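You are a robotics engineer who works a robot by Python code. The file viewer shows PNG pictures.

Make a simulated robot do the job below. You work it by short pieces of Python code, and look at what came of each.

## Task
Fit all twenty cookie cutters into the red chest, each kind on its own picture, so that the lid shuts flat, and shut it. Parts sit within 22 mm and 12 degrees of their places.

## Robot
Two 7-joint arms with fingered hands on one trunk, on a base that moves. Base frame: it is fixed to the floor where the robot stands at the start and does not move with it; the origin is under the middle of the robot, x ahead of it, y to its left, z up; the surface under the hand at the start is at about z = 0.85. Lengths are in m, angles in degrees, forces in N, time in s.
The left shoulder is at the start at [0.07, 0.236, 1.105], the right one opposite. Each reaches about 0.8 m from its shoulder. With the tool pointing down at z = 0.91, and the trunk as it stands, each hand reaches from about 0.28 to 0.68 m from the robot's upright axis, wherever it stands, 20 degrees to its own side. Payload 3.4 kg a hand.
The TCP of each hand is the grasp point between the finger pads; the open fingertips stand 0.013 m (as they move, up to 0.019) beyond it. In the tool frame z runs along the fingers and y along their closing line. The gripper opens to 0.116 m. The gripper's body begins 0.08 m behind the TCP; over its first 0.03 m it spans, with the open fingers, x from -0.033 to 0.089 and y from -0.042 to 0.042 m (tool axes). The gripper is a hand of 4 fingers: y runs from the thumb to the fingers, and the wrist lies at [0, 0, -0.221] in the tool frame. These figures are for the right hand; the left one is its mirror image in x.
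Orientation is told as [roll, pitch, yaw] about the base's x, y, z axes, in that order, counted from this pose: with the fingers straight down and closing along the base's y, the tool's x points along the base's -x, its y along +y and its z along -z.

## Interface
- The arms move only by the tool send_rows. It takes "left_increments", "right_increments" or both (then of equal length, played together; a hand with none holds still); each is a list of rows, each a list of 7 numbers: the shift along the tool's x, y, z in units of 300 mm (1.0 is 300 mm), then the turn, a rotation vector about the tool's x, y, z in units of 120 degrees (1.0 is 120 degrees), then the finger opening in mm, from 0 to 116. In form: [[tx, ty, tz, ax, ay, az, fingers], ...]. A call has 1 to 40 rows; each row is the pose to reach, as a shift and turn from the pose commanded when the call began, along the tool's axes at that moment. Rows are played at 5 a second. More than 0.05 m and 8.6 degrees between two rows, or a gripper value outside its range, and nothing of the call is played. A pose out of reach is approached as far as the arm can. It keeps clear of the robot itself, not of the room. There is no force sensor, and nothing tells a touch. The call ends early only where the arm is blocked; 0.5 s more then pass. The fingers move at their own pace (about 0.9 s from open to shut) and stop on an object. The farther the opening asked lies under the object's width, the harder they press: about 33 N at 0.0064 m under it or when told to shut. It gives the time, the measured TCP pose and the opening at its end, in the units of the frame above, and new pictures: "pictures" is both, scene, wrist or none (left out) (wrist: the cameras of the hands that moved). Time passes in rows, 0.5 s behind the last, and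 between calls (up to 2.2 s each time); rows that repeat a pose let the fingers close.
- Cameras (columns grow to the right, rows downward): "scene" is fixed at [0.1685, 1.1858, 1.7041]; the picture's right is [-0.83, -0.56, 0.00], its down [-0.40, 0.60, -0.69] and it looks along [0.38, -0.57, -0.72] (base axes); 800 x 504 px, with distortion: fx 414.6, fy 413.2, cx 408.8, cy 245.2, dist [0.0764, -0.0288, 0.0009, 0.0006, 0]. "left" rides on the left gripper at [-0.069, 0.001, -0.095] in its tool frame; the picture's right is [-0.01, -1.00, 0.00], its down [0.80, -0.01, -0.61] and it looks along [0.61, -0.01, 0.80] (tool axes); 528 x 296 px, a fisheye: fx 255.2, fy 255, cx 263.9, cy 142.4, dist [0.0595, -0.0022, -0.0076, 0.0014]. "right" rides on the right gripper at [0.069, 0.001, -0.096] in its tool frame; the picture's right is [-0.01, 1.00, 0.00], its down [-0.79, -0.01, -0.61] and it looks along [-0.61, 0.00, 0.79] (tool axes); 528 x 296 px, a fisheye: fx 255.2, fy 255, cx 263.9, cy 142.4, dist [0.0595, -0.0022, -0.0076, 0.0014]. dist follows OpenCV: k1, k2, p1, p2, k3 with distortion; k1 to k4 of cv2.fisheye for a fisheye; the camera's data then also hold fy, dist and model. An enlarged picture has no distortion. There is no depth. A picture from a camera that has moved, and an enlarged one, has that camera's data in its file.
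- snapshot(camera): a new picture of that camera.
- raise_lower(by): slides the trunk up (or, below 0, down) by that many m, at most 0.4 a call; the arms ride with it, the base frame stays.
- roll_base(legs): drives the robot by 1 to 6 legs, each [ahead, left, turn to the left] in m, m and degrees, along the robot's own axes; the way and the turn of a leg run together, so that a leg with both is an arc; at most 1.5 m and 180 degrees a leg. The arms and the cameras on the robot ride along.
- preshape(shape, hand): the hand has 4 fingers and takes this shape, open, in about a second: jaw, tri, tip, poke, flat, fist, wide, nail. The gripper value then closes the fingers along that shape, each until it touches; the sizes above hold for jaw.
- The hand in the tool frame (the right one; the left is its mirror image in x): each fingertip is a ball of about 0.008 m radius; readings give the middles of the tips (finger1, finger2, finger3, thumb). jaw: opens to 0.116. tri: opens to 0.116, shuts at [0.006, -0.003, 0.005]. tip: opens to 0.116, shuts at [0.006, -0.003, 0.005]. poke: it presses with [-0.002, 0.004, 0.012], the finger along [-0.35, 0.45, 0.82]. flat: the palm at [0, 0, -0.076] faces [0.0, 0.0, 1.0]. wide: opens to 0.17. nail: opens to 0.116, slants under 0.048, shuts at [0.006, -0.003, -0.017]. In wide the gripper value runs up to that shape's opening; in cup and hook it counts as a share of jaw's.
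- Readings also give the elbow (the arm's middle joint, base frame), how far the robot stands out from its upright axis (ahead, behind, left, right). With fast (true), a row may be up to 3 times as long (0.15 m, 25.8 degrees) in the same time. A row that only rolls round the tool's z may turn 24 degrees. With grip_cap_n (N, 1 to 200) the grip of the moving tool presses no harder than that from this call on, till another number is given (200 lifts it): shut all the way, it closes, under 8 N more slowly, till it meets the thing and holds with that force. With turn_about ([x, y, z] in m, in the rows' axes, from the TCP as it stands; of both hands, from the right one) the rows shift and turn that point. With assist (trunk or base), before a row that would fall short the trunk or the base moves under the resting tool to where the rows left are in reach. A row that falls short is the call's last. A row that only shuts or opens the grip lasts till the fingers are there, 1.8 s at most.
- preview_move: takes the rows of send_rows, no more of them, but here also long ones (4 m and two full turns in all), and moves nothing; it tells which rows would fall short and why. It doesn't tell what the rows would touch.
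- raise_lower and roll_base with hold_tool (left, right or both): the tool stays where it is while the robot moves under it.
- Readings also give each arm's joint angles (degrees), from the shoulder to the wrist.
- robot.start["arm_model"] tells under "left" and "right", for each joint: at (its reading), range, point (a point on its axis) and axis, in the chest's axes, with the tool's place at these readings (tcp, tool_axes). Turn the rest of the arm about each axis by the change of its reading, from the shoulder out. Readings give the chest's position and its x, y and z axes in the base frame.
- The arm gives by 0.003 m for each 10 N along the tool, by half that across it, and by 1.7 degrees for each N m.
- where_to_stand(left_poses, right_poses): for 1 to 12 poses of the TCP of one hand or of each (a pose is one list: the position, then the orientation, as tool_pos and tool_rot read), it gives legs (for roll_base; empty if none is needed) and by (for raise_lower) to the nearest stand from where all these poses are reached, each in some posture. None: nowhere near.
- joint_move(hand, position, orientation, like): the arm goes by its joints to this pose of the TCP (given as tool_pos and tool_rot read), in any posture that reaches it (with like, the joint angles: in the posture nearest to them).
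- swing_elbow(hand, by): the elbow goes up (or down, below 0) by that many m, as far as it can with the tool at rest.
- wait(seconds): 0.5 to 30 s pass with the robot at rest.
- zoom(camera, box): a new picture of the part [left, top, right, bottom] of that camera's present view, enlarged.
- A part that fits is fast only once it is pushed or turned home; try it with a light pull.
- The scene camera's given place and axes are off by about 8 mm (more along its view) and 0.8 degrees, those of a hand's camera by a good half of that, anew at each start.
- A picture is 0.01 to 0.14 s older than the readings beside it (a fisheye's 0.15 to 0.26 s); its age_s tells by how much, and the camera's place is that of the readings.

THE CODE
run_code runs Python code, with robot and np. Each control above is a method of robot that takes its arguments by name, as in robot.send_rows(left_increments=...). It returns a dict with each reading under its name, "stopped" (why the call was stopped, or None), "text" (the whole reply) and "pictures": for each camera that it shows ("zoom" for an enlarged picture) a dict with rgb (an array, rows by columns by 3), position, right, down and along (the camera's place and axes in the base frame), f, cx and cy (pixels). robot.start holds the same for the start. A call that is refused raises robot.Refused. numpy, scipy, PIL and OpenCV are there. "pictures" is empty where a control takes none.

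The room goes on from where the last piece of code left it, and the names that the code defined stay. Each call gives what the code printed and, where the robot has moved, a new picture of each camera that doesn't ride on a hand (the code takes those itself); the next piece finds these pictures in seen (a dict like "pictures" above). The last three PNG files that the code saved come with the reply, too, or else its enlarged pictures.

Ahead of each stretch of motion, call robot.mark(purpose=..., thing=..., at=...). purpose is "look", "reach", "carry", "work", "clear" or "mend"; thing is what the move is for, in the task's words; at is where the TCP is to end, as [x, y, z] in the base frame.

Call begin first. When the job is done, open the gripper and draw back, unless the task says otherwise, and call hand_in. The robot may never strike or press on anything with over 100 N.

Request:
begin()

```text
The code runs in /workdir/runs/start0.
time_s: 0.0
left_tool_pos: [0.5005, 0.299, 1.1664]
left_tool_rot: [-0.2, 0.2, -0.1]
left_finger_gap: 0.116
left_shape: jaw
left_fingertips: [[-0.0188, 0.0663, 0.0043], [0.019, 0.066, 0.0046], [0.0195, -0.0665, 0.0052], [-0.0182, -0.0659, 0.005]]
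left_joint angles: [131.6, 40.6, -104.0, 65.2, -66.7, 115.2, -64.0]
left_elbow: [0.2429, 0.3923, 1.2488]
right_tool_pos: [0.5581, -0.1234, 1.1767]
right_tool_rot: [0.0, 0.2, 0.0]
right_finger_gap: 0.1161
right_shape: jaw
right_fingertips: [[0.019, 0.0649, 0.0052], [-0.0196, 0.0654, 0.005], [-0.019, -0.0656, 0.0044], [0.0191, -0.066, 0.0049]]
right_joint angles: [125.7, 0.6, -109.4, 23.9, 121.8, -115.1, -65.8]
right_elbow: [0.2975, -0.2085, 1.2587]
trunk travel left (down, up): [-0.612, 0.328]
robot x, y, heading: [-0.0006, -0.0012, -0.1]
stands out: [0.604, 0.263, 0.461, 0.296]
chest position: [0.0025, 0.0005, 1.1045]
chest axes: [[1.0, 0.0, -0.0032], [0.0, 1.0, -0.0008], [0.0032, 0.0008, 1.0]]
at 0 s; pictures: scene
```

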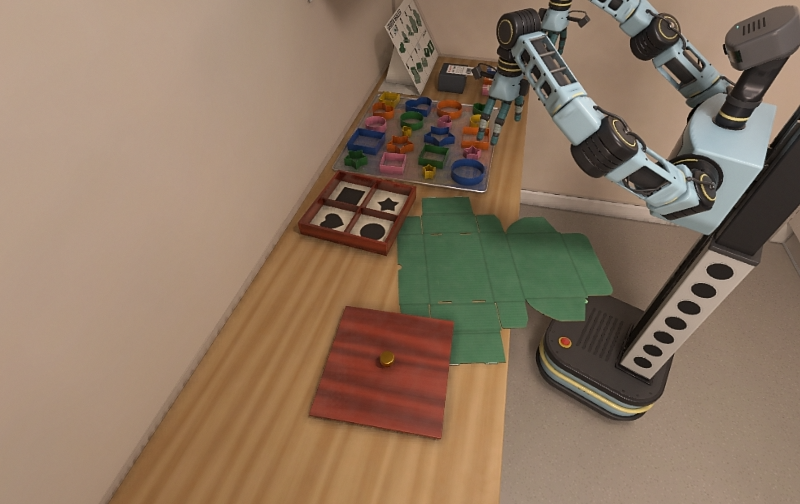

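```python
import numpy as np, cv2
from PIL import Image
print(robot.start.keys())
print(robot.start['text'])
print(robot.start['arm_model'])
def save(p,name):
    Image.fromarray(p['rgb']).save(name)
z1=robot.zoom(camera='scene',box=[330,80,510,200])
print(z1['text']); print({k:v for k,v in z1['pictures']['zoom'].items() if k!='rgb'}, z1['pictures']['zoom']['rgb'].shape)
save(z1['pictures']['zoom'],'z1.png')
z2=robot.zoom(camera='scene',box=[285,160,435,260])
save(z2['pictures']['zoom'],'z2.png')
z3=robot.zoom(camera='scene',box=[370,0,520,100])
save(z3['pictures']['zoom'],'z3.png')
```

```text
dict_keys(['stopped', 'text', 'time_s', 'left_tool_pos', 'left_tool_rot', 'left_finger_gap', 'left_shape', 'left_fingertips', 'left_joint angles', 'left_elbow', 'right_tool_pos', 'right_tool_rot', 'right_finger_gap', 'right_shape', 'right_fingertips', 'right_joint angles', 'right_elbow', 'trunk travel left (down, up)', 'robot x, y, heading', 'stands out', 'chest position', 'chest axes', 'pictures', 'arm_model'])
time_s: 0.0
left_tool_pos: [0.5005, 0.299, 1.1664]
left_tool_rot: [-0.2, 0.2, -0.1]
left_finger_gap: 0.116
left_shape: jaw
left_fingertips: [[-0.0188, 0.0663, 0.0043], [0.019, 0.066, 0.0046], [0.0195, -0.0665, 0.0052], [-0.0182, -0.0659, 0.005]]
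left_joint angles: [131.6, 40.6, -104.0, 65.2, -66.7, 115.2, -64.0]
left_elbow: [0.2429, 0.3923, 1.2488]
right_tool_pos: [0.5581, -0.1234, 1.1767]
right_tool_rot: [0.0, 0.2, 0.0]
right_finger_gap: 0.1161
right_shape: jaw
right_fingertips: [[0.019, 0.0649, 0.0052], [-0.0196, 0.0654, 0.005], [-0.019, -0.0656, 0.0044], [0.0191, -0.066, 0.0049]]
right_joint angles: [125.7, 0.6, -109.4, 23.9, 121.8, -115.1, -65.8]
right_elbow: [0.2975, -0.2085, 1.2587]
trunk travel left (down, up): [-0.612, 0.328]
robot x, y, heading: [-0.0006, -0.0012, -0.1]
stands out: [0.604, 0.263, 0.461, 0.296]
chest position: [0.0025, 0.0005, 1.1045]
chest axes: [[1.0, 0.0, -0.0032], [0.0, 1.0, -0.0008], [0.0032, 0.0008, 1.0]]
{'left': {'at': [131.61, 40.56, -103.96, 65.2, -66.72, 115.24, -63.97], 'range': [[-66.0, 170.0], [-23.0, 147.0], [-147.0, 147.0], [2.0, 144.0], [-164.0, 164.0], [-115.0, 115.0], [-172.0, 172.0]], 'point': [[0.0665, 0.1683, 0.0004], [0.0665, 0.2352, 0.0005], [0.113, 0.2885, 0.0421], [0.2395, 0.3917, 0.146], [0.3254, 0.379, 0.1981], [0.4927, 0.297, 0.287], [0.493, 0.2971, 0.232]], 'axis': [[0.0, -1.0, -0.0008], [-0.6665, -0.0006, 0.7455], [-0.5664, -0.6498, -0.5069], [0.5298, 0.184, -0.8279], [-0.8106, 0.3969, -0.4305], [0.4384, 0.8988, 0.003], [-0.0054, -0.0008, 1.0]], 'slides': [False, False, False, False, False, False, False], 'tcp': [0.4939, 0.2972, 0.0656], 'tool_axes': [[-1.0, -0.0004, -0.0054], [-0.0004, 1.0, 0.0008], [0.0054, 0.0008, -1.0]]}, 'right': {'at': [125.67, 0.63, -109.44, 23.86, 121.81, -115.13, -65.79], 'range': [[-66.0, 170.0], [-23.0, 147.0], [-147.0, 147.0], [2.0, 144.0], [-164.0, 164.0], [-115.0, 115.0], [-172.0, 172.0]], 'point': [[0.0665, -0.1701, 0.0002], [0.0665, -0.237, 0.0001], [0.133, -0.238, 0.0482], [0.294, -0.2131, 0.1528], [0.378, -0.202, 0.2081],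 [0.5479, -0.1254, 0.2968], [0.5482, -0.1254, 0.2418]], 'axis': [[0.0, -1.0, -0.0008], [0.5858, 0.0007, -0.8105], [0.8104, -0.0115, 0.5857], [-0.5494, 0.3321, 0.7667], [0.8234, 0.3709, 0.4294], [0.41, -0.9121, 0.0015], [0.0054, 0.0008, -1.0]], 'slides': [False, False, False, False, False, False, False], 'tcp': [0.5491, -0.1253, 0.0754], 'tool_axes': [[-1.0, 0.0, -0.0054], [0.0, 1.0, 0.0008], [0.0054, 0.0008, -1.0]]}}
4.25 times; it has an f, cx and cy of its own
{'position': array([0.1685, 1.1858, 1.7041]), 'right': array([-0.8298, -0.5581,  0.    ]), 'down': array([-0.4043,  0.6011, -0.6894]), 'along': array([ 0.3847, -0.572 , -0.7244]), 'f': 1763.2, 'cx': 352.9, 'cy': 697.6, 'age_s': 0.109} (506, 800, 3)
at 0 s; pictures: z1.png, z2.png, z3.png
```

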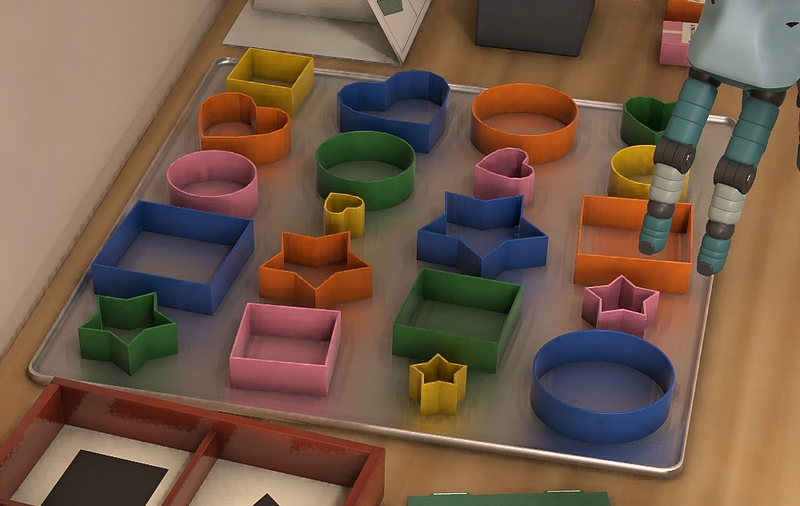

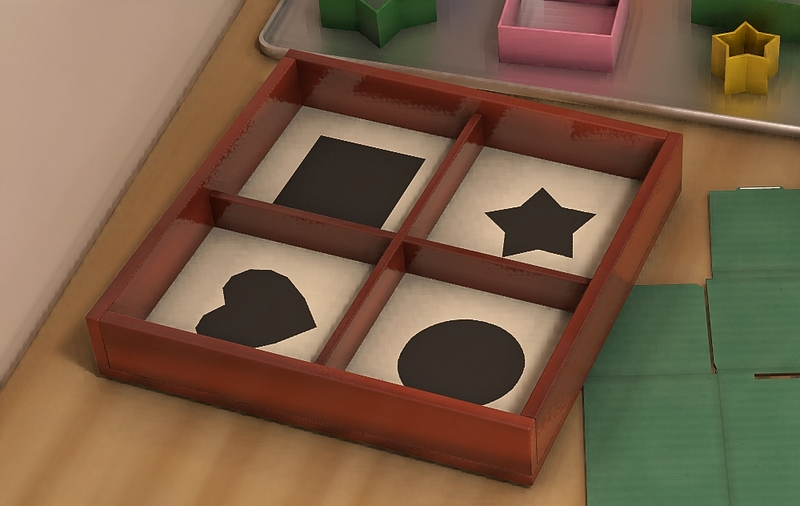

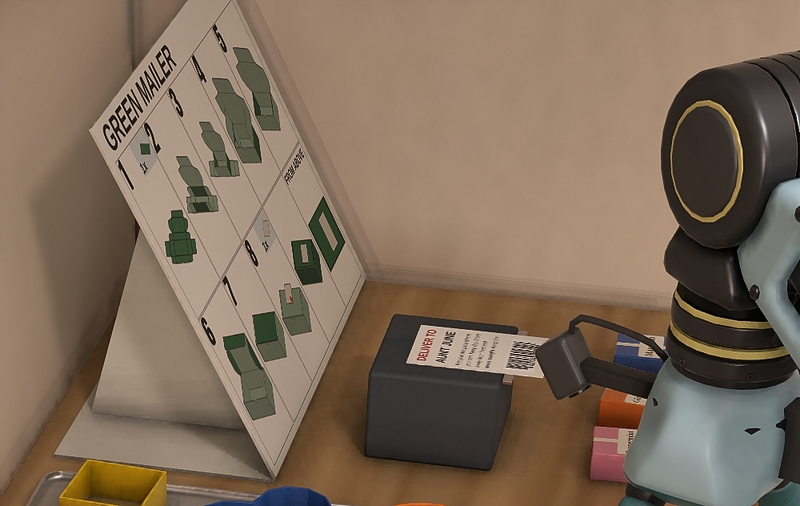

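```python
sl=robot.snapshot(camera='left'); sr=robot.snapshot(camera='right')
print(sl['text'])
for s,n in ((sl,'left'),(sr,'right')):
    p=s['pictures'][n]; print({k:v for k,v in p.items() if k!='rgb'})
    Image.fromarray(p['rgb']).resize((1056,592),Image.LANCZOS).save(n+'.png')
z3=robot.zoom(camera='scene',box=[290,290,480,450])
save(z3['pictures']['zoom'],'z3.png')
print({k:v for k,v in robot.start['pictures']['scene'].items() if k!='rgb'})
```

```text
taken
{'position': array([0.5711, 0.3004, 1.2608]), 'right': array([ 0.0088, -1.    ,  0.0011]), 'down': array([-0.7942, -0.0063,  0.6076]), 'along': array([-0.6076, -0.0062, -0.7942]), 'f': 255.2, 'cx': 263.9, 'cy': 142.4, 'fy': 255.0, 'dist': array([ 0.0595, -0.0022, -0.0076,  0.0014]), 'model': 'fisheye', 'age_s': 0.207}
{'position': array([ 0.4871, -0.1231,  1.2728]), 'right': array([ 7.8e-03,  1.0e+00, -8.0e-04]), 'down': array([ 0.7964, -0.0057,  0.6047]), 'along': array([ 0.6047, -0.0053, -0.7965]), 'f': 255.2, 'cx': 263.9, 'cy': 142.4, 'fy': 255.0, 'dist': array([ 0.0595, -0.0022, -0.0076,  0.0014]), 'model': 'fisheye', 'age_s': 0.207}
{'position': array([0.1685, 1.1858, 1.7041]), 'right': array([-0.8298, -0.5581,  0.    ]), 'down': array([-0.4043,  0.6011, -0.6894]), 'along': array([ 0.3847, -0.572 , -0.7244]), 'f': 414.6, 'cx': 408.8, 'cy': 245.2, 'fy': 413.2, 'dist': array([ 0.0764, -0.0288,  0.0009,  0.0006,  0.    ]), 'model': 'radial', 'age_s': 0.109}
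at 0 s; pictures: left.png, right.png, z3.png
```

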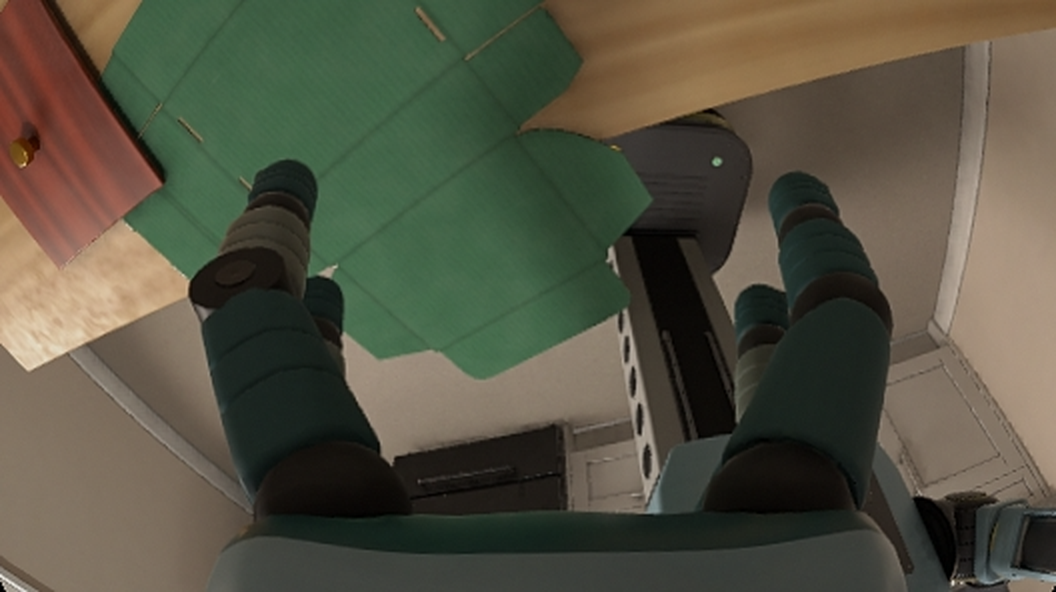

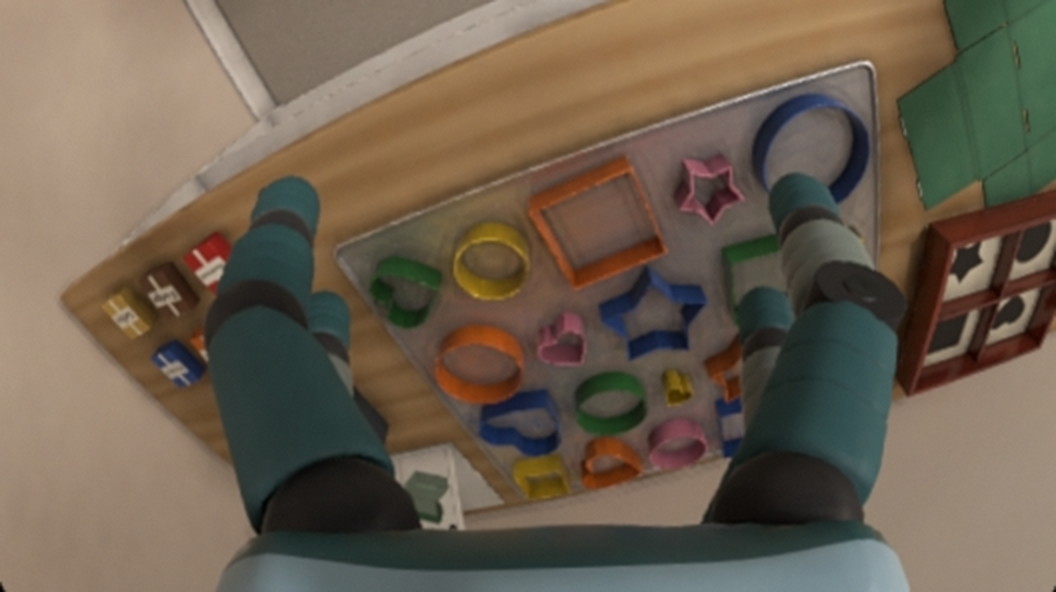

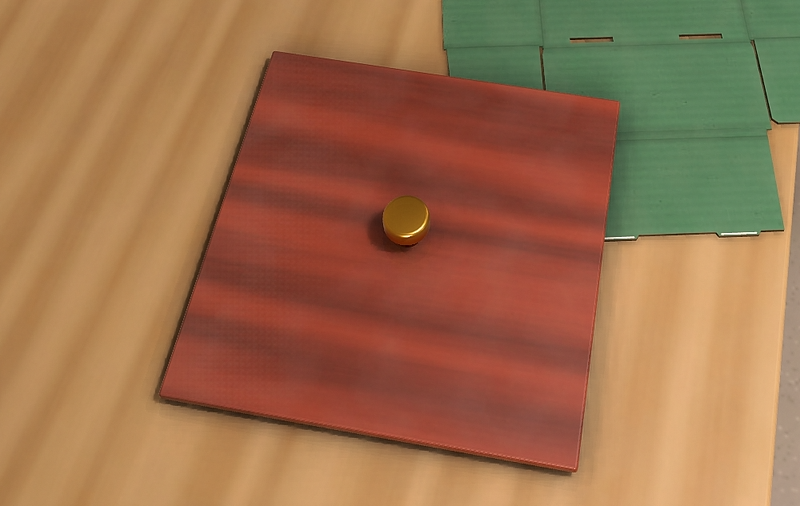

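```python
from scipy.spatial.transform import Rotation as Rot
from scipy.optimize import least_squares
def camR(p): return np.array([p['right'],p['down'],p['along']],float)  # rows
def proj(p,P):
    P=np.atleast_2d(np.asarray(P,float)); c=(P-p['position'])@camR(p).T
    fy=p.get('fy',p['f']); m=p.get('model')
    if m=='fisheye':
        r=np.hypot(c[:,0],c[:,1])+1e-12; th=np.arctan2(r,c[:,2]); k=p['dist']
        td=th*(1+k[0]*th**2+k[1]*th**4+k[2]*th**6+k[3]*th**8)
        x=c[:,0]/r*td; y=c[:,1]/r*td
    else:
        x=c[:,0]/c[:,2]; y=c[:,1]/c[:,2]
        if m=='radial':
            k1,k2,p1,p2,k3=p['dist']; r2=x*x+y*y; s=1+k1*r2+k2*r2**2+k3*r2**3
            x,y=x*s+2*p1*x*y+p2*(r2+2*x*x), y*s+p1*(r2+2*y*y)+2*p2*x*y
    return np.c_[p['f']*x+p['cx'],fy*y+p['cy']]
def rays(p,uv):
    uv=np.atleast_2d(np.asarray(uv,float)); fy=p.get('fy',p['f']); m=p.get('model')
    x=(uv[:,0]-p['cx'])/p['f']; y=(uv[:,1]-p['cy'])/fy
    if m=='fisheye':
        td=np.hypot(x,y)+1e-12; th=td.copy(); k=p['dist']
        for _ in range(20): th=td/(1+k[0]*th**2+k[1]*th**4+k[2]*th**6+k[3]*th**8)
        d=np.c_[x/td*np.sin(th),y/td*np.sin(th),np.cos(th)]
    elif m=='radial':
        K=np.array([[p['f'],0,p['cx']],[0,fy,p['cy']],[0,0,1]])
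        u=cv2.undistortPoints(uv.reshape(-1,1,2),K,np.array(p['dist'])).reshape(-1,2)
        d=np.c_[u,np.ones(len(u))]
    else: d=np.c_[x,y,np.ones(len(x))]
    d=d@camR(p); return d/np.linalg.norm(d,axis=1)[:,None]
def onz(p,uv,z):
    d=rays(p,uv); t=(z-p['position'][2])/d[:,2]; return p['position']+d*t[:,None]
def tri(obs):
    A=np.zeros((3,3));b=np.zeros(3)
    for p,uv in obs:
        d=rays(p,uv)[0]; M=np.eye(3)-np.outer(d,d); A+=M;b+=M@p['position']
    X=np.linalg.solve(A,b); return X,[np.linalg.norm(np.cross(X-p['position'],rays(p,uv)[0])) for p,uv in obs]
def top(p,z,x0,x1,y0,y1,res=0.001,grid=0.05):
    # picture up = +x, picture right = -y
    xs=np.arange(x1,x0,-res); ys=np.arange(y1,y0,-res)
    Y,X=np.meshgrid(ys,xs); uv=proj(p,np.c_[X.ravel(),Y.ravel(),np.full(X.size,z)]).astype(np.float32)
    im=cv2.remap(p['rgb'],uv[:,0].reshape(X.shape),uv[:,1].reshape(X.shape),cv2.INTER_CUBIC)
    if grid:
        for gx in np.arange(np.ceil(x0/grid)*grid,x1,grid):
            r=int((x1-gx)/res); cv2.line(im,(0,r),(12,r),(255,255,255),1); cv2.putText(im,'%.2f'%gx,(14,r+4),0,0.35,(255,255,255),1)
            for gy in np.arange(np.ceil(y0/grid)*grid,y1,grid):
                cv2.circle(im,(int((y1-gy)/res),r),1,(255,255,255),-1)
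        for gy in np.arange(np.ceil(y0/grid)*grid,y1,grid):
            c=int((y1-gy)/res); cv2.putText(im,'%.2f'%gy,(c-14,12),0,0.35,(255,255,255),1)
    return im
S0=robot.start['pictures']['scene']
Image.fromarray(top(S0,0.85,0.1,1.2,-0.7,1.1,0.0015,0.1)).save('top.png')
Ztray=z1['pictures']['zoom']; Zchest=z2['pictures']['zoom']; Zlid=z3['pictures']['zoom']
R0=sr['pictures']['right']; L0=sl['pictures']['left']
Image.fromarray(top(R0,0.85,0.3,1.1,-0.5,0.5,0.001,0.05)).save('topr.png')
```

```text
at 0 s; pictures: top.png, topr.png
```

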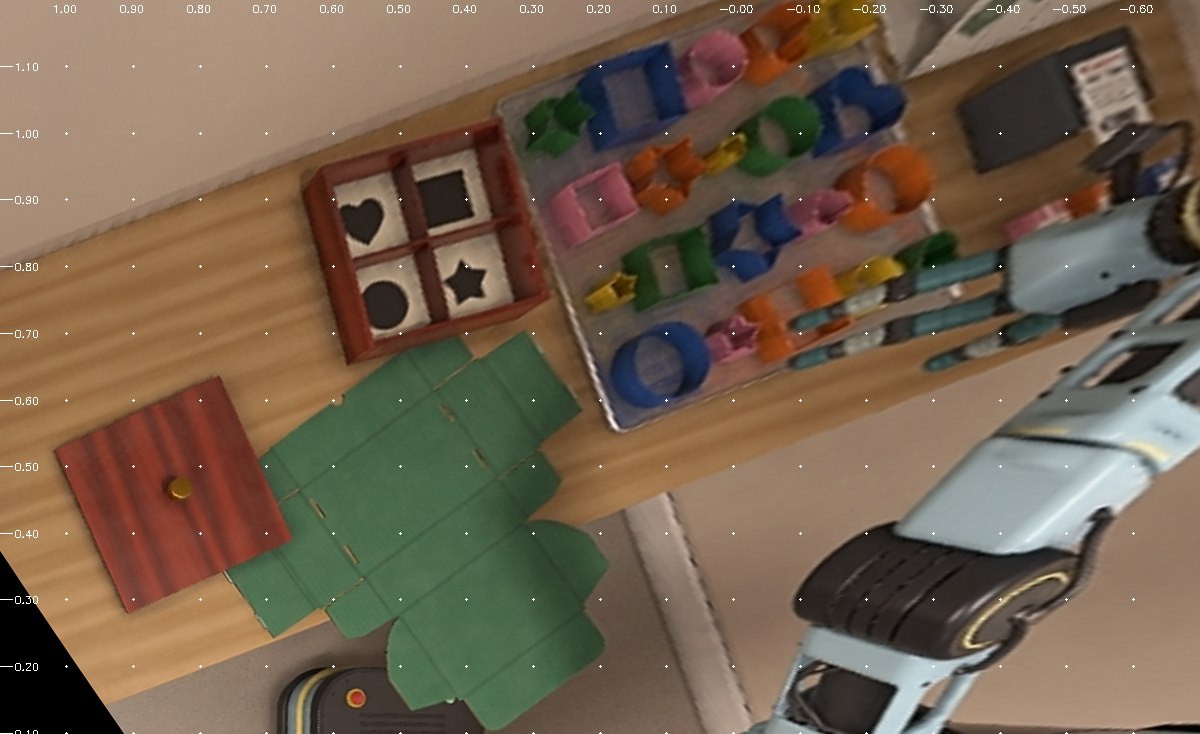

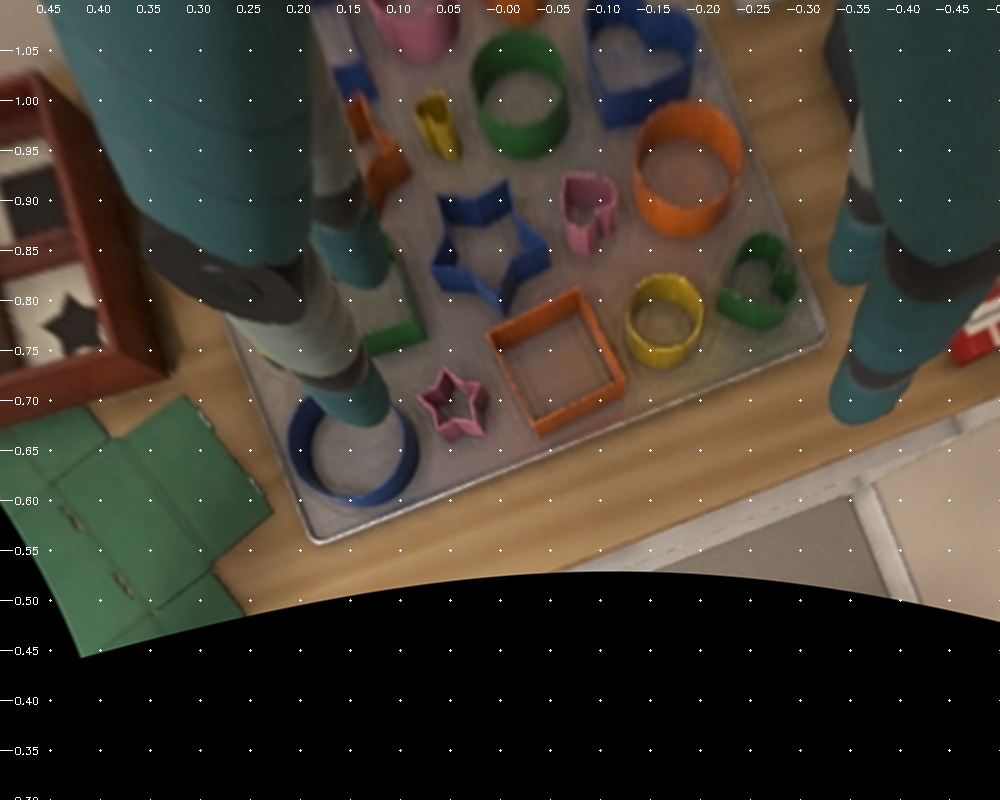

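```python
def Z(cam,box,name=None):
    p=robot.zoom(camera=cam,box=[int(b) for b in box])['pictures']['zoom']
    if name: save(p,name)
    return p
a=Z('scene',[330,85,440,160],'a.png'); b=Z('scene',[400,90,510,195],'b.png'); c=Z('right',[260,20,460,150],'c.png')
for p in (a,b,c): print({k:v for k,v in p.items() if k!='rgb'},p['rgb'].shape)
```

```text
{'position': array([0.1685, 1.1858, 1.7041]), 'right': array([-0.8298, -0.5581,  0.    ]), 'down': array([-0.4043,  0.6011, -0.6894]), 'along': array([ 0.3847, -0.572 , -0.7244]), 'f': 2827.7, 'cx': 561.3, 'cy': 1085.6, 'age_s': 0.109} (506, 800, 3)
{'position': array([0.1685, 1.1858, 1.7041]), 'right': array([-0.8298, -0.5581,  0.    ]), 'down': array([-0.4043,  0.6011, -0.6894]), 'along': array([ 0.3847, -0.572 , -0.7244]), 'f': 2011.0, 'cx': 177.3, 'cy': 748.5, 'age_s': 0.109} (506, 800, 3)
{'position': array([ 0.4871, -0.1231,  1.2728]), 'right': array([ 7.8e-03,  1.0e+00, -8.0e-04]), 'down': array([ 0.7964, -0.0057,  0.6047]), 'along': array([ 0.6047, -0.0053, -0.7965]), 'f': 516.4, 'cx': 8.3, 'cy': 416.8, 'age_s': 0.207} (528, 528, 3)
at 0 s; pictures: a.png, b.png, c.png
```

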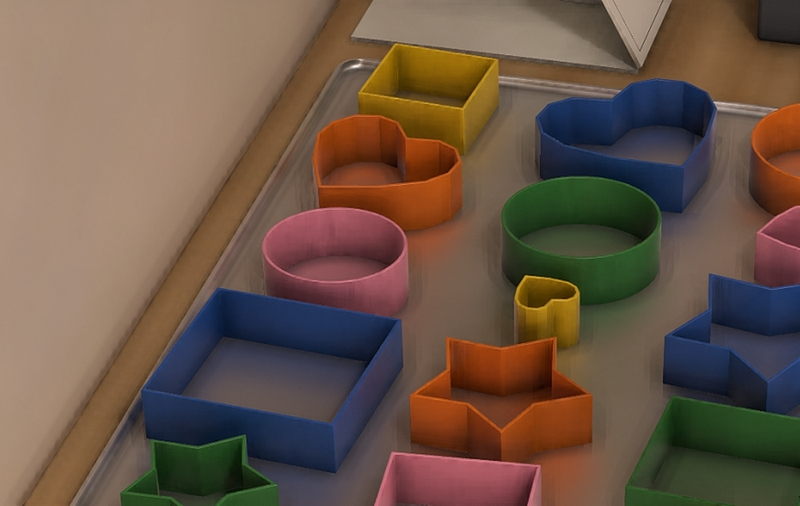

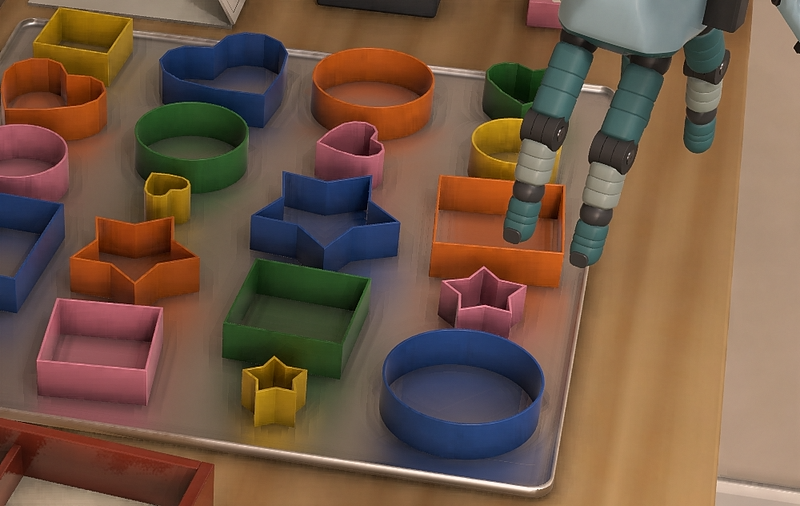

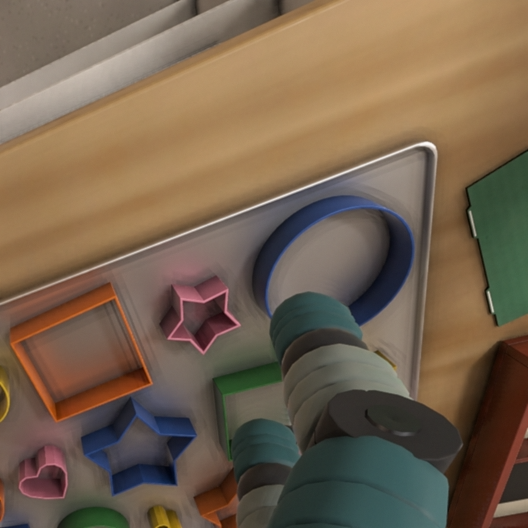

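```python
def look(cam,base,P,half,name=None):
    """zoom on world point P, with half width (px in base picture)"""
    u,v=proj(base,P)[0]; H,W=base['rgb'].shape[:2]
    hw,hh=(half,half) if np.isscalar(half) else half
    l=int(np.clip(u-hw,0,W-2*hw)); t=int(np.clip(v-hh,0,H-2*hh))
    return Z(cam,[l,t,l+2*hw,t+2*hh],name)
def mosaic(ps,z,x0,x1,y0,y1,res=0.0005,grid=0.05):
    xs=np.arange(x1,x0,-res); ys=np.arange(y1,y0,-res)
    Y,X=np.meshgrid(ys,xs); P=np.c_[X.ravel(),Y.ravel(),np.full(X.size,z)]
    out=np.zeros(X.shape+(3,),np.uint8); best=np.full(X.shape,-1e9)
    for p in ps:
        uv=proj(p,P).astype(np.float32); H,W=p['rgb'].shape[:2]
        m=np.minimum(np.minimum(uv[:,0],W-1-uv[:,0]),np.minimum(uv[:,1],H-1-uv[:,1])).reshape(X.shape)
        im=cv2.remap(p['rgb'],uv[:,0].reshape(X.shape),uv[:,1].reshape(X.shape),cv2.INTER_CUBIC)
        sc=np.where(m>0,np.minimum(m,20)*p['f']+m,-1e9); s=sc>best; out[s]=im[s]; best[s]=sc[s]
    im=out
    if grid:
        for gx in np.arange(np.ceil(x0/grid)*grid,x1,grid):
            r=int(round((x1-gx)/res)); cv2.putText(im,'%.2f'%gx,(2,r+4),0,0.35,(255,255,255),1)
            for gy in np.arange(np.ceil(y0/grid)*grid,y1,grid):
                cv2.circle(im,(int(round((y1-gy)/res)),r),1,(255,255,255),-1)
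        for gy in np.arange(np.ceil(y0/grid)*grid,y1,grid):
            c=int(round((y1-gy)/res)); cv2.putText(im,'%.2f'%gy,(c-14,12),0,0.35,(255,255,255),1)
    return im
ST=[Z('scene',[l,t,l+132,t+84]) for l in (290,330,385) for t in (80,125,175)]
RT=[Z('right',[l,t,l+80,t+80]) for l in (160,215,270,325,380,440) for t in (20,75,130,180)]
print([round(p['f']) for p in RT])
Image.fromarray(mosaic(ST,0.885,0.5,1.18,-0.35,0.35,0.0007)).save('a.png')
Image.fromarray(mosaic(RT,0.885,0.5,1.18,-0.35,0.35,0.0007)).save('b.png')
```

```text
[1422, 1544, 1544, 1440, 1506, 1639, 1639, 1520, 1454, 1594, 1594, 1471, 1300, 1411, 1411, 1312, 1016, 1141, 1140, 1028, 673, 788, 788, 684]
at 0 s; pictures: a.png, b.png
```

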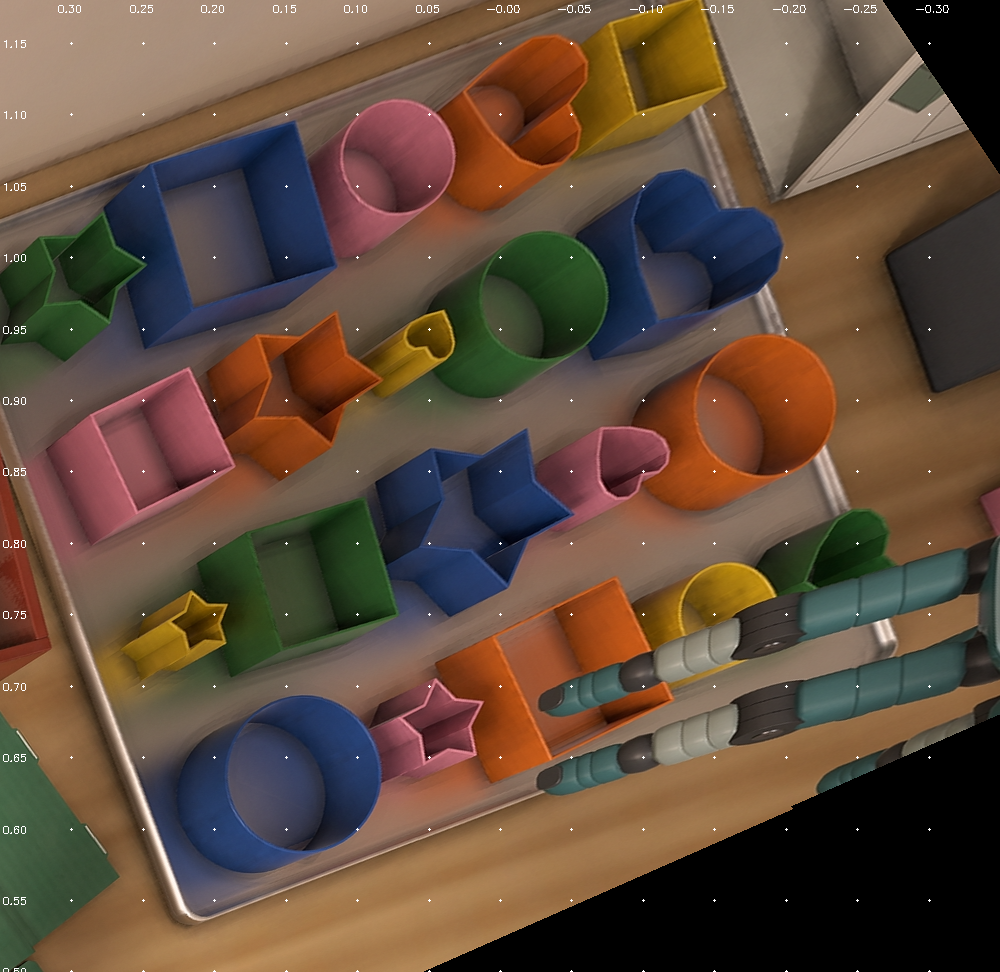

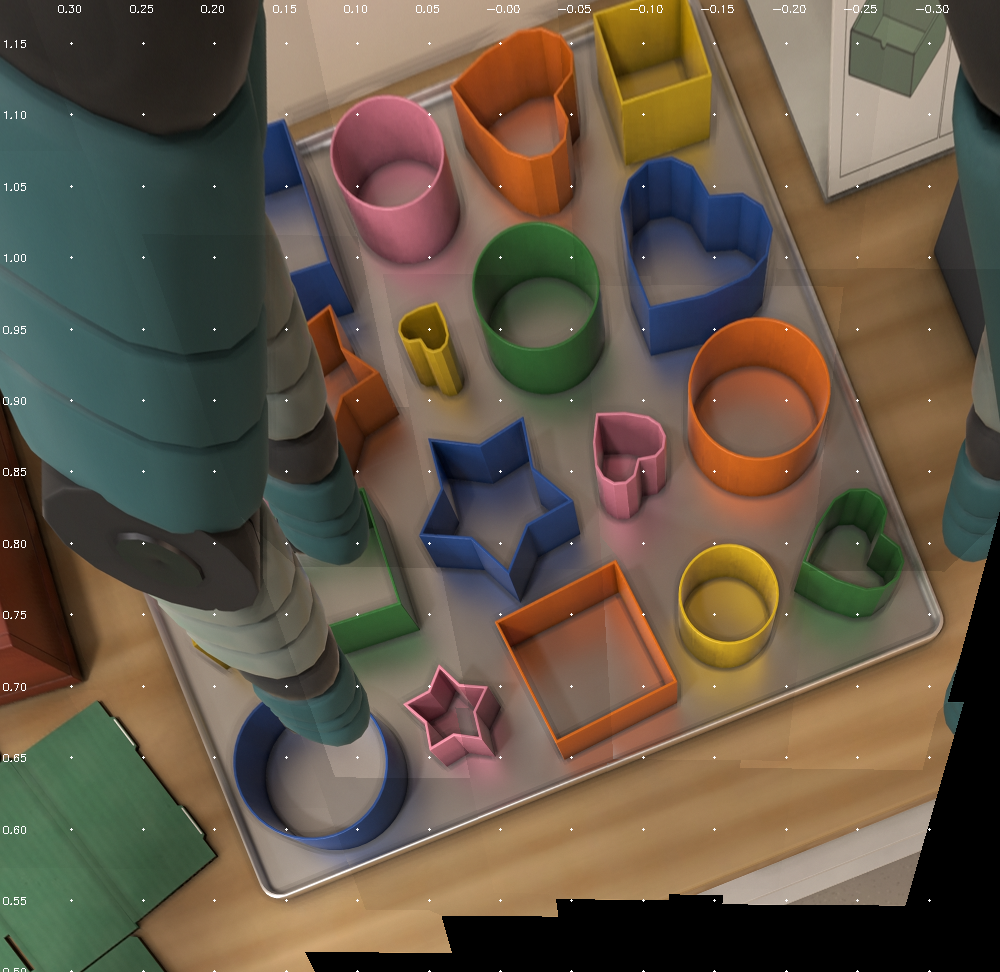

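```python
Image.fromarray(np.hstack([mosaic(ST,0.856,0.62,1.05,0.25,0.68,0.0006),mosaic(RT,0.856,0.62,1.05,0.25,0.68,0.0006)])).save('a.png')
zb=Z('scene',[500,150,800,440],'b.png')
zc=Z('right',[100,0,400,130],'c.png')
```

```text
at 0 s; pictures: a.png, b.png, c.png
```

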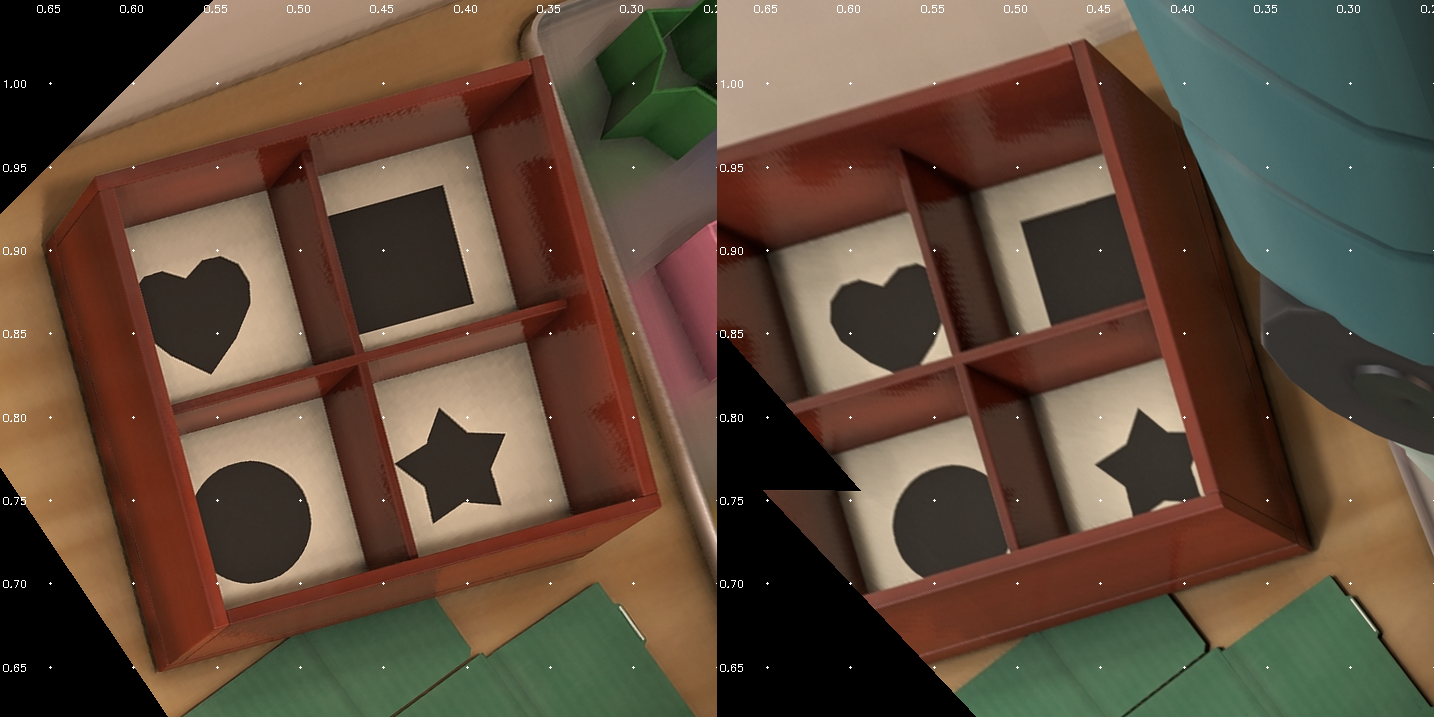

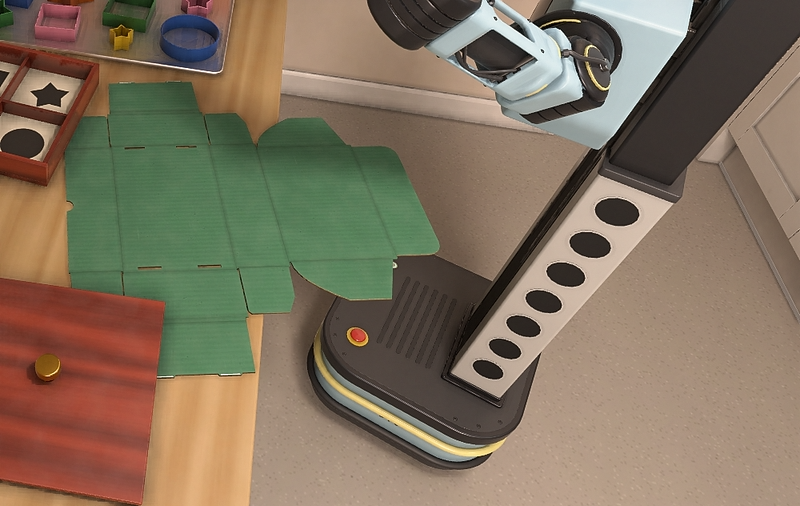

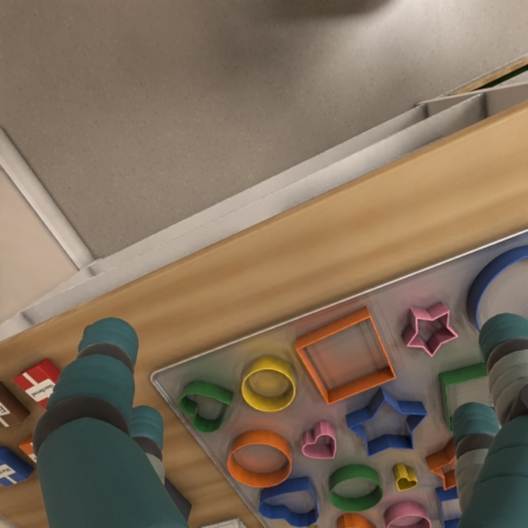

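```python
za=Z('right',[290,0,400,20],'a.png')
zb2=Z('right',[380,0,528,30],'b.png')
zc2=Z('left',[280,0,528,140],'c.png')
print(onz(zc,[[95,260],[420,103]],0.0))
for uv in ([308,370],[330,297],[350,410],[440,455],[490,445],[530,400]): print(uv,onz(zb,uv,0.17).round(3))
print(onz(zb,[[450,372],[500,400]],0.2))
```

```text
[[ 0.84827153 -0.8040236   0.        ]
 [ 0.44339963  0.21639022  0.        ]]
[308, 370] [[0.203 0.223 0.17 ]]
[330, 297] [[0.234 0.005 0.17 ]]
[350, 410] [[0.09  0.262 0.17 ]]
[440, 455] [[-0.103  0.252  0.17 ]]
[490, 445] [[-0.185  0.171  0.17 ]]
[530, 400] [[-0.234  0.016  0.17 ]]
[[-0.06327142  0.06835619  0.2       ]
 [-0.17185581  0.07547394  0.2       ]]
at 0 s; pictures: a.png, b.png, c.png
```

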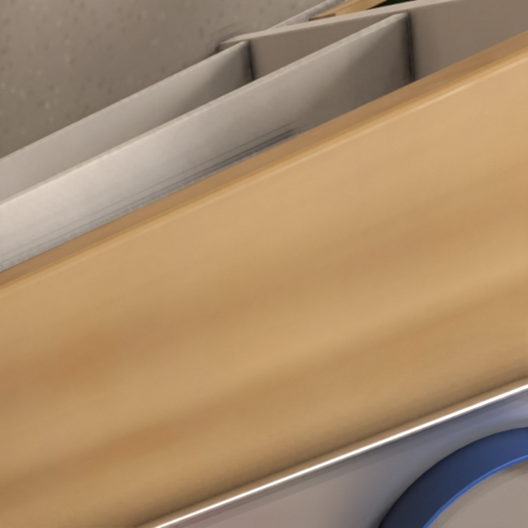

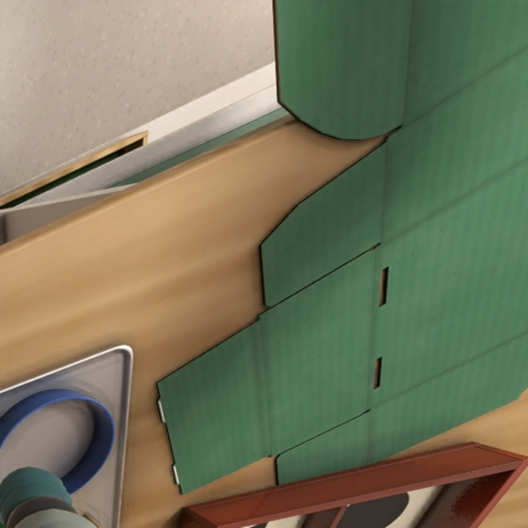

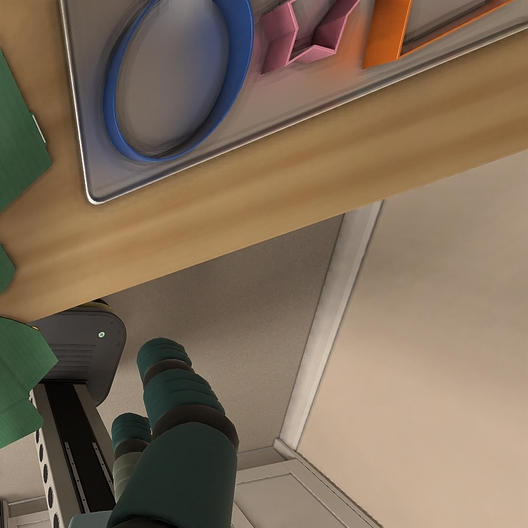

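```python
for hand in ('left','right'):
    for P in ([1.07,0.075,0.88],[0.86,0.56,0.88],[0.96,-0.02,0.88],[0.85,-0.08,0.88]):
        r=robot.where_to_stand(**{hand+'_poses':[P+[0,0,20]]})
        print(hand,P,r['text'].replace('\n',' | '))
zb3=Z('scene',[525,285,690,425],'a.png')
zl=Z('left',[300,45,400,145],'b.png')
```

```text
left [1.07, 0.075, 0.88] legs: None | by: None
left [0.86, 0.56, 0.88] legs: None | by: None
left [0.96, -0.02, 0.88] legs: [[0.3, -0.225, 0.0], [0.0, 0.0, -30.0]] | by: 0.0
left [0.85, -0.08, 0.88] legs: [[0.3, -0.225, 0.0], [0.0, 0.0, -15.0]] | by: 0.0
right [1.07, 0.075, 0.88] legs: None | by: None
right [0.86, 0.56, 0.88] legs: None | by: None
right [0.96, -0.02, 0.88] legs: [[0.3, -0.225, 0.0], [0.0, 0.0, 90.0]] | by: 0.0
right [0.85, -0.08, 0.88] legs: [[0.225, -0.075, 0.0], [0.0, 0.0, 30.0]] | by: 0.0
at 0 s; pictures: scene, a.png, b.png
```

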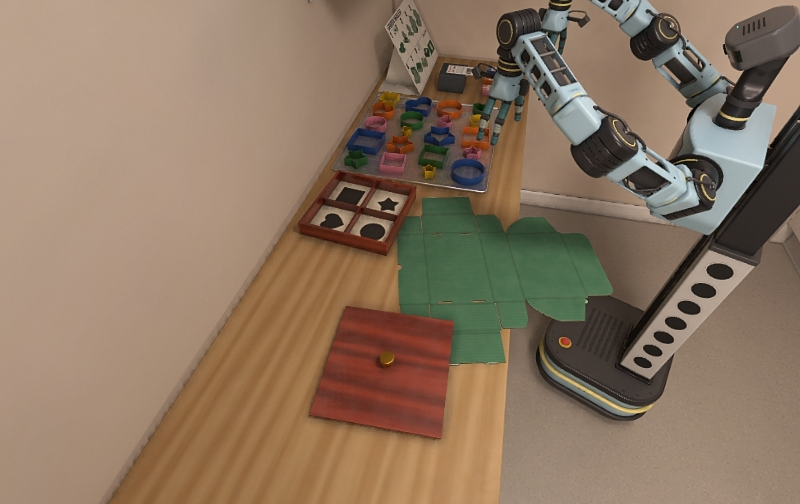

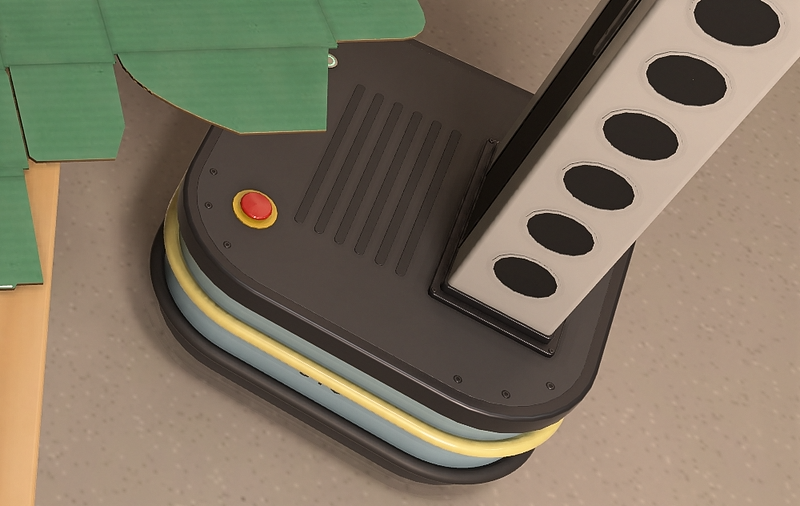

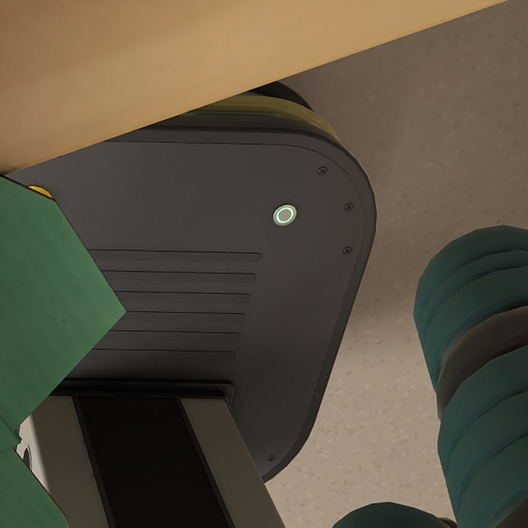

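```python
X,e=tri([(zb3,[332,61]),(zl,[285,215])]); print(X,e)
zt=X[2]
print('estop',onz(zb3,[[255,208]],zt+0.005))
print('screws',onz(zb3,[[213,172],[208,205],[226,244],[457,379],[506,394],[550,386]],zt).round(3))
print('screws L',onz(zl,[[322,170],[348,207],[347,250],[271,457]],zt).round(3))
print('col',onz(zb3,[[447,284],[552,337]],zt+0.01).round(3))
Image.fromarray(np.hstack([mosaic([zb3],zt,-0.35,0.35,-0.35,0.35,0.001),mosaic([zl],zt,-0.35,0.35,-0.35,0.35,0.001)])).save('a.png')
Image.fromarray(mosaic([zb3],0.02,-0.35,0.35,-0.35,0.35,0.001)).save('b.png')
Image.fromarray(mosaic([za,zb2,zc],0.0,0.1,1.0,-0.9,0.8,0.0015,0.1)).save('c.png')
```

```text
[ 0.13249362 -0.13317368  0.22427952] [np.float64(0.0009866786120999516), np.float64(0.0009866786121000169)]
estop [[0.14085411 0.11637615 0.22927952]]
screws [[ 0.196  0.095  0.224]
 [ 0.185  0.138  0.224]
 [ 0.152  0.173  0.224]
 [-0.098  0.189  0.224]
 [-0.143  0.178  0.224]
 [-0.178  0.144  0.224]]
screws L [[ 0.176 -0.158  0.224]
 [ 0.14  -0.192  0.224]
 [ 0.096 -0.204  0.224]
 [-0.152 -0.189  0.224]]
col [[-0.059  0.095  0.234]
 [-0.165  0.096  0.234]]
at 0 s; pictures: a.png, b.png, c.png
```

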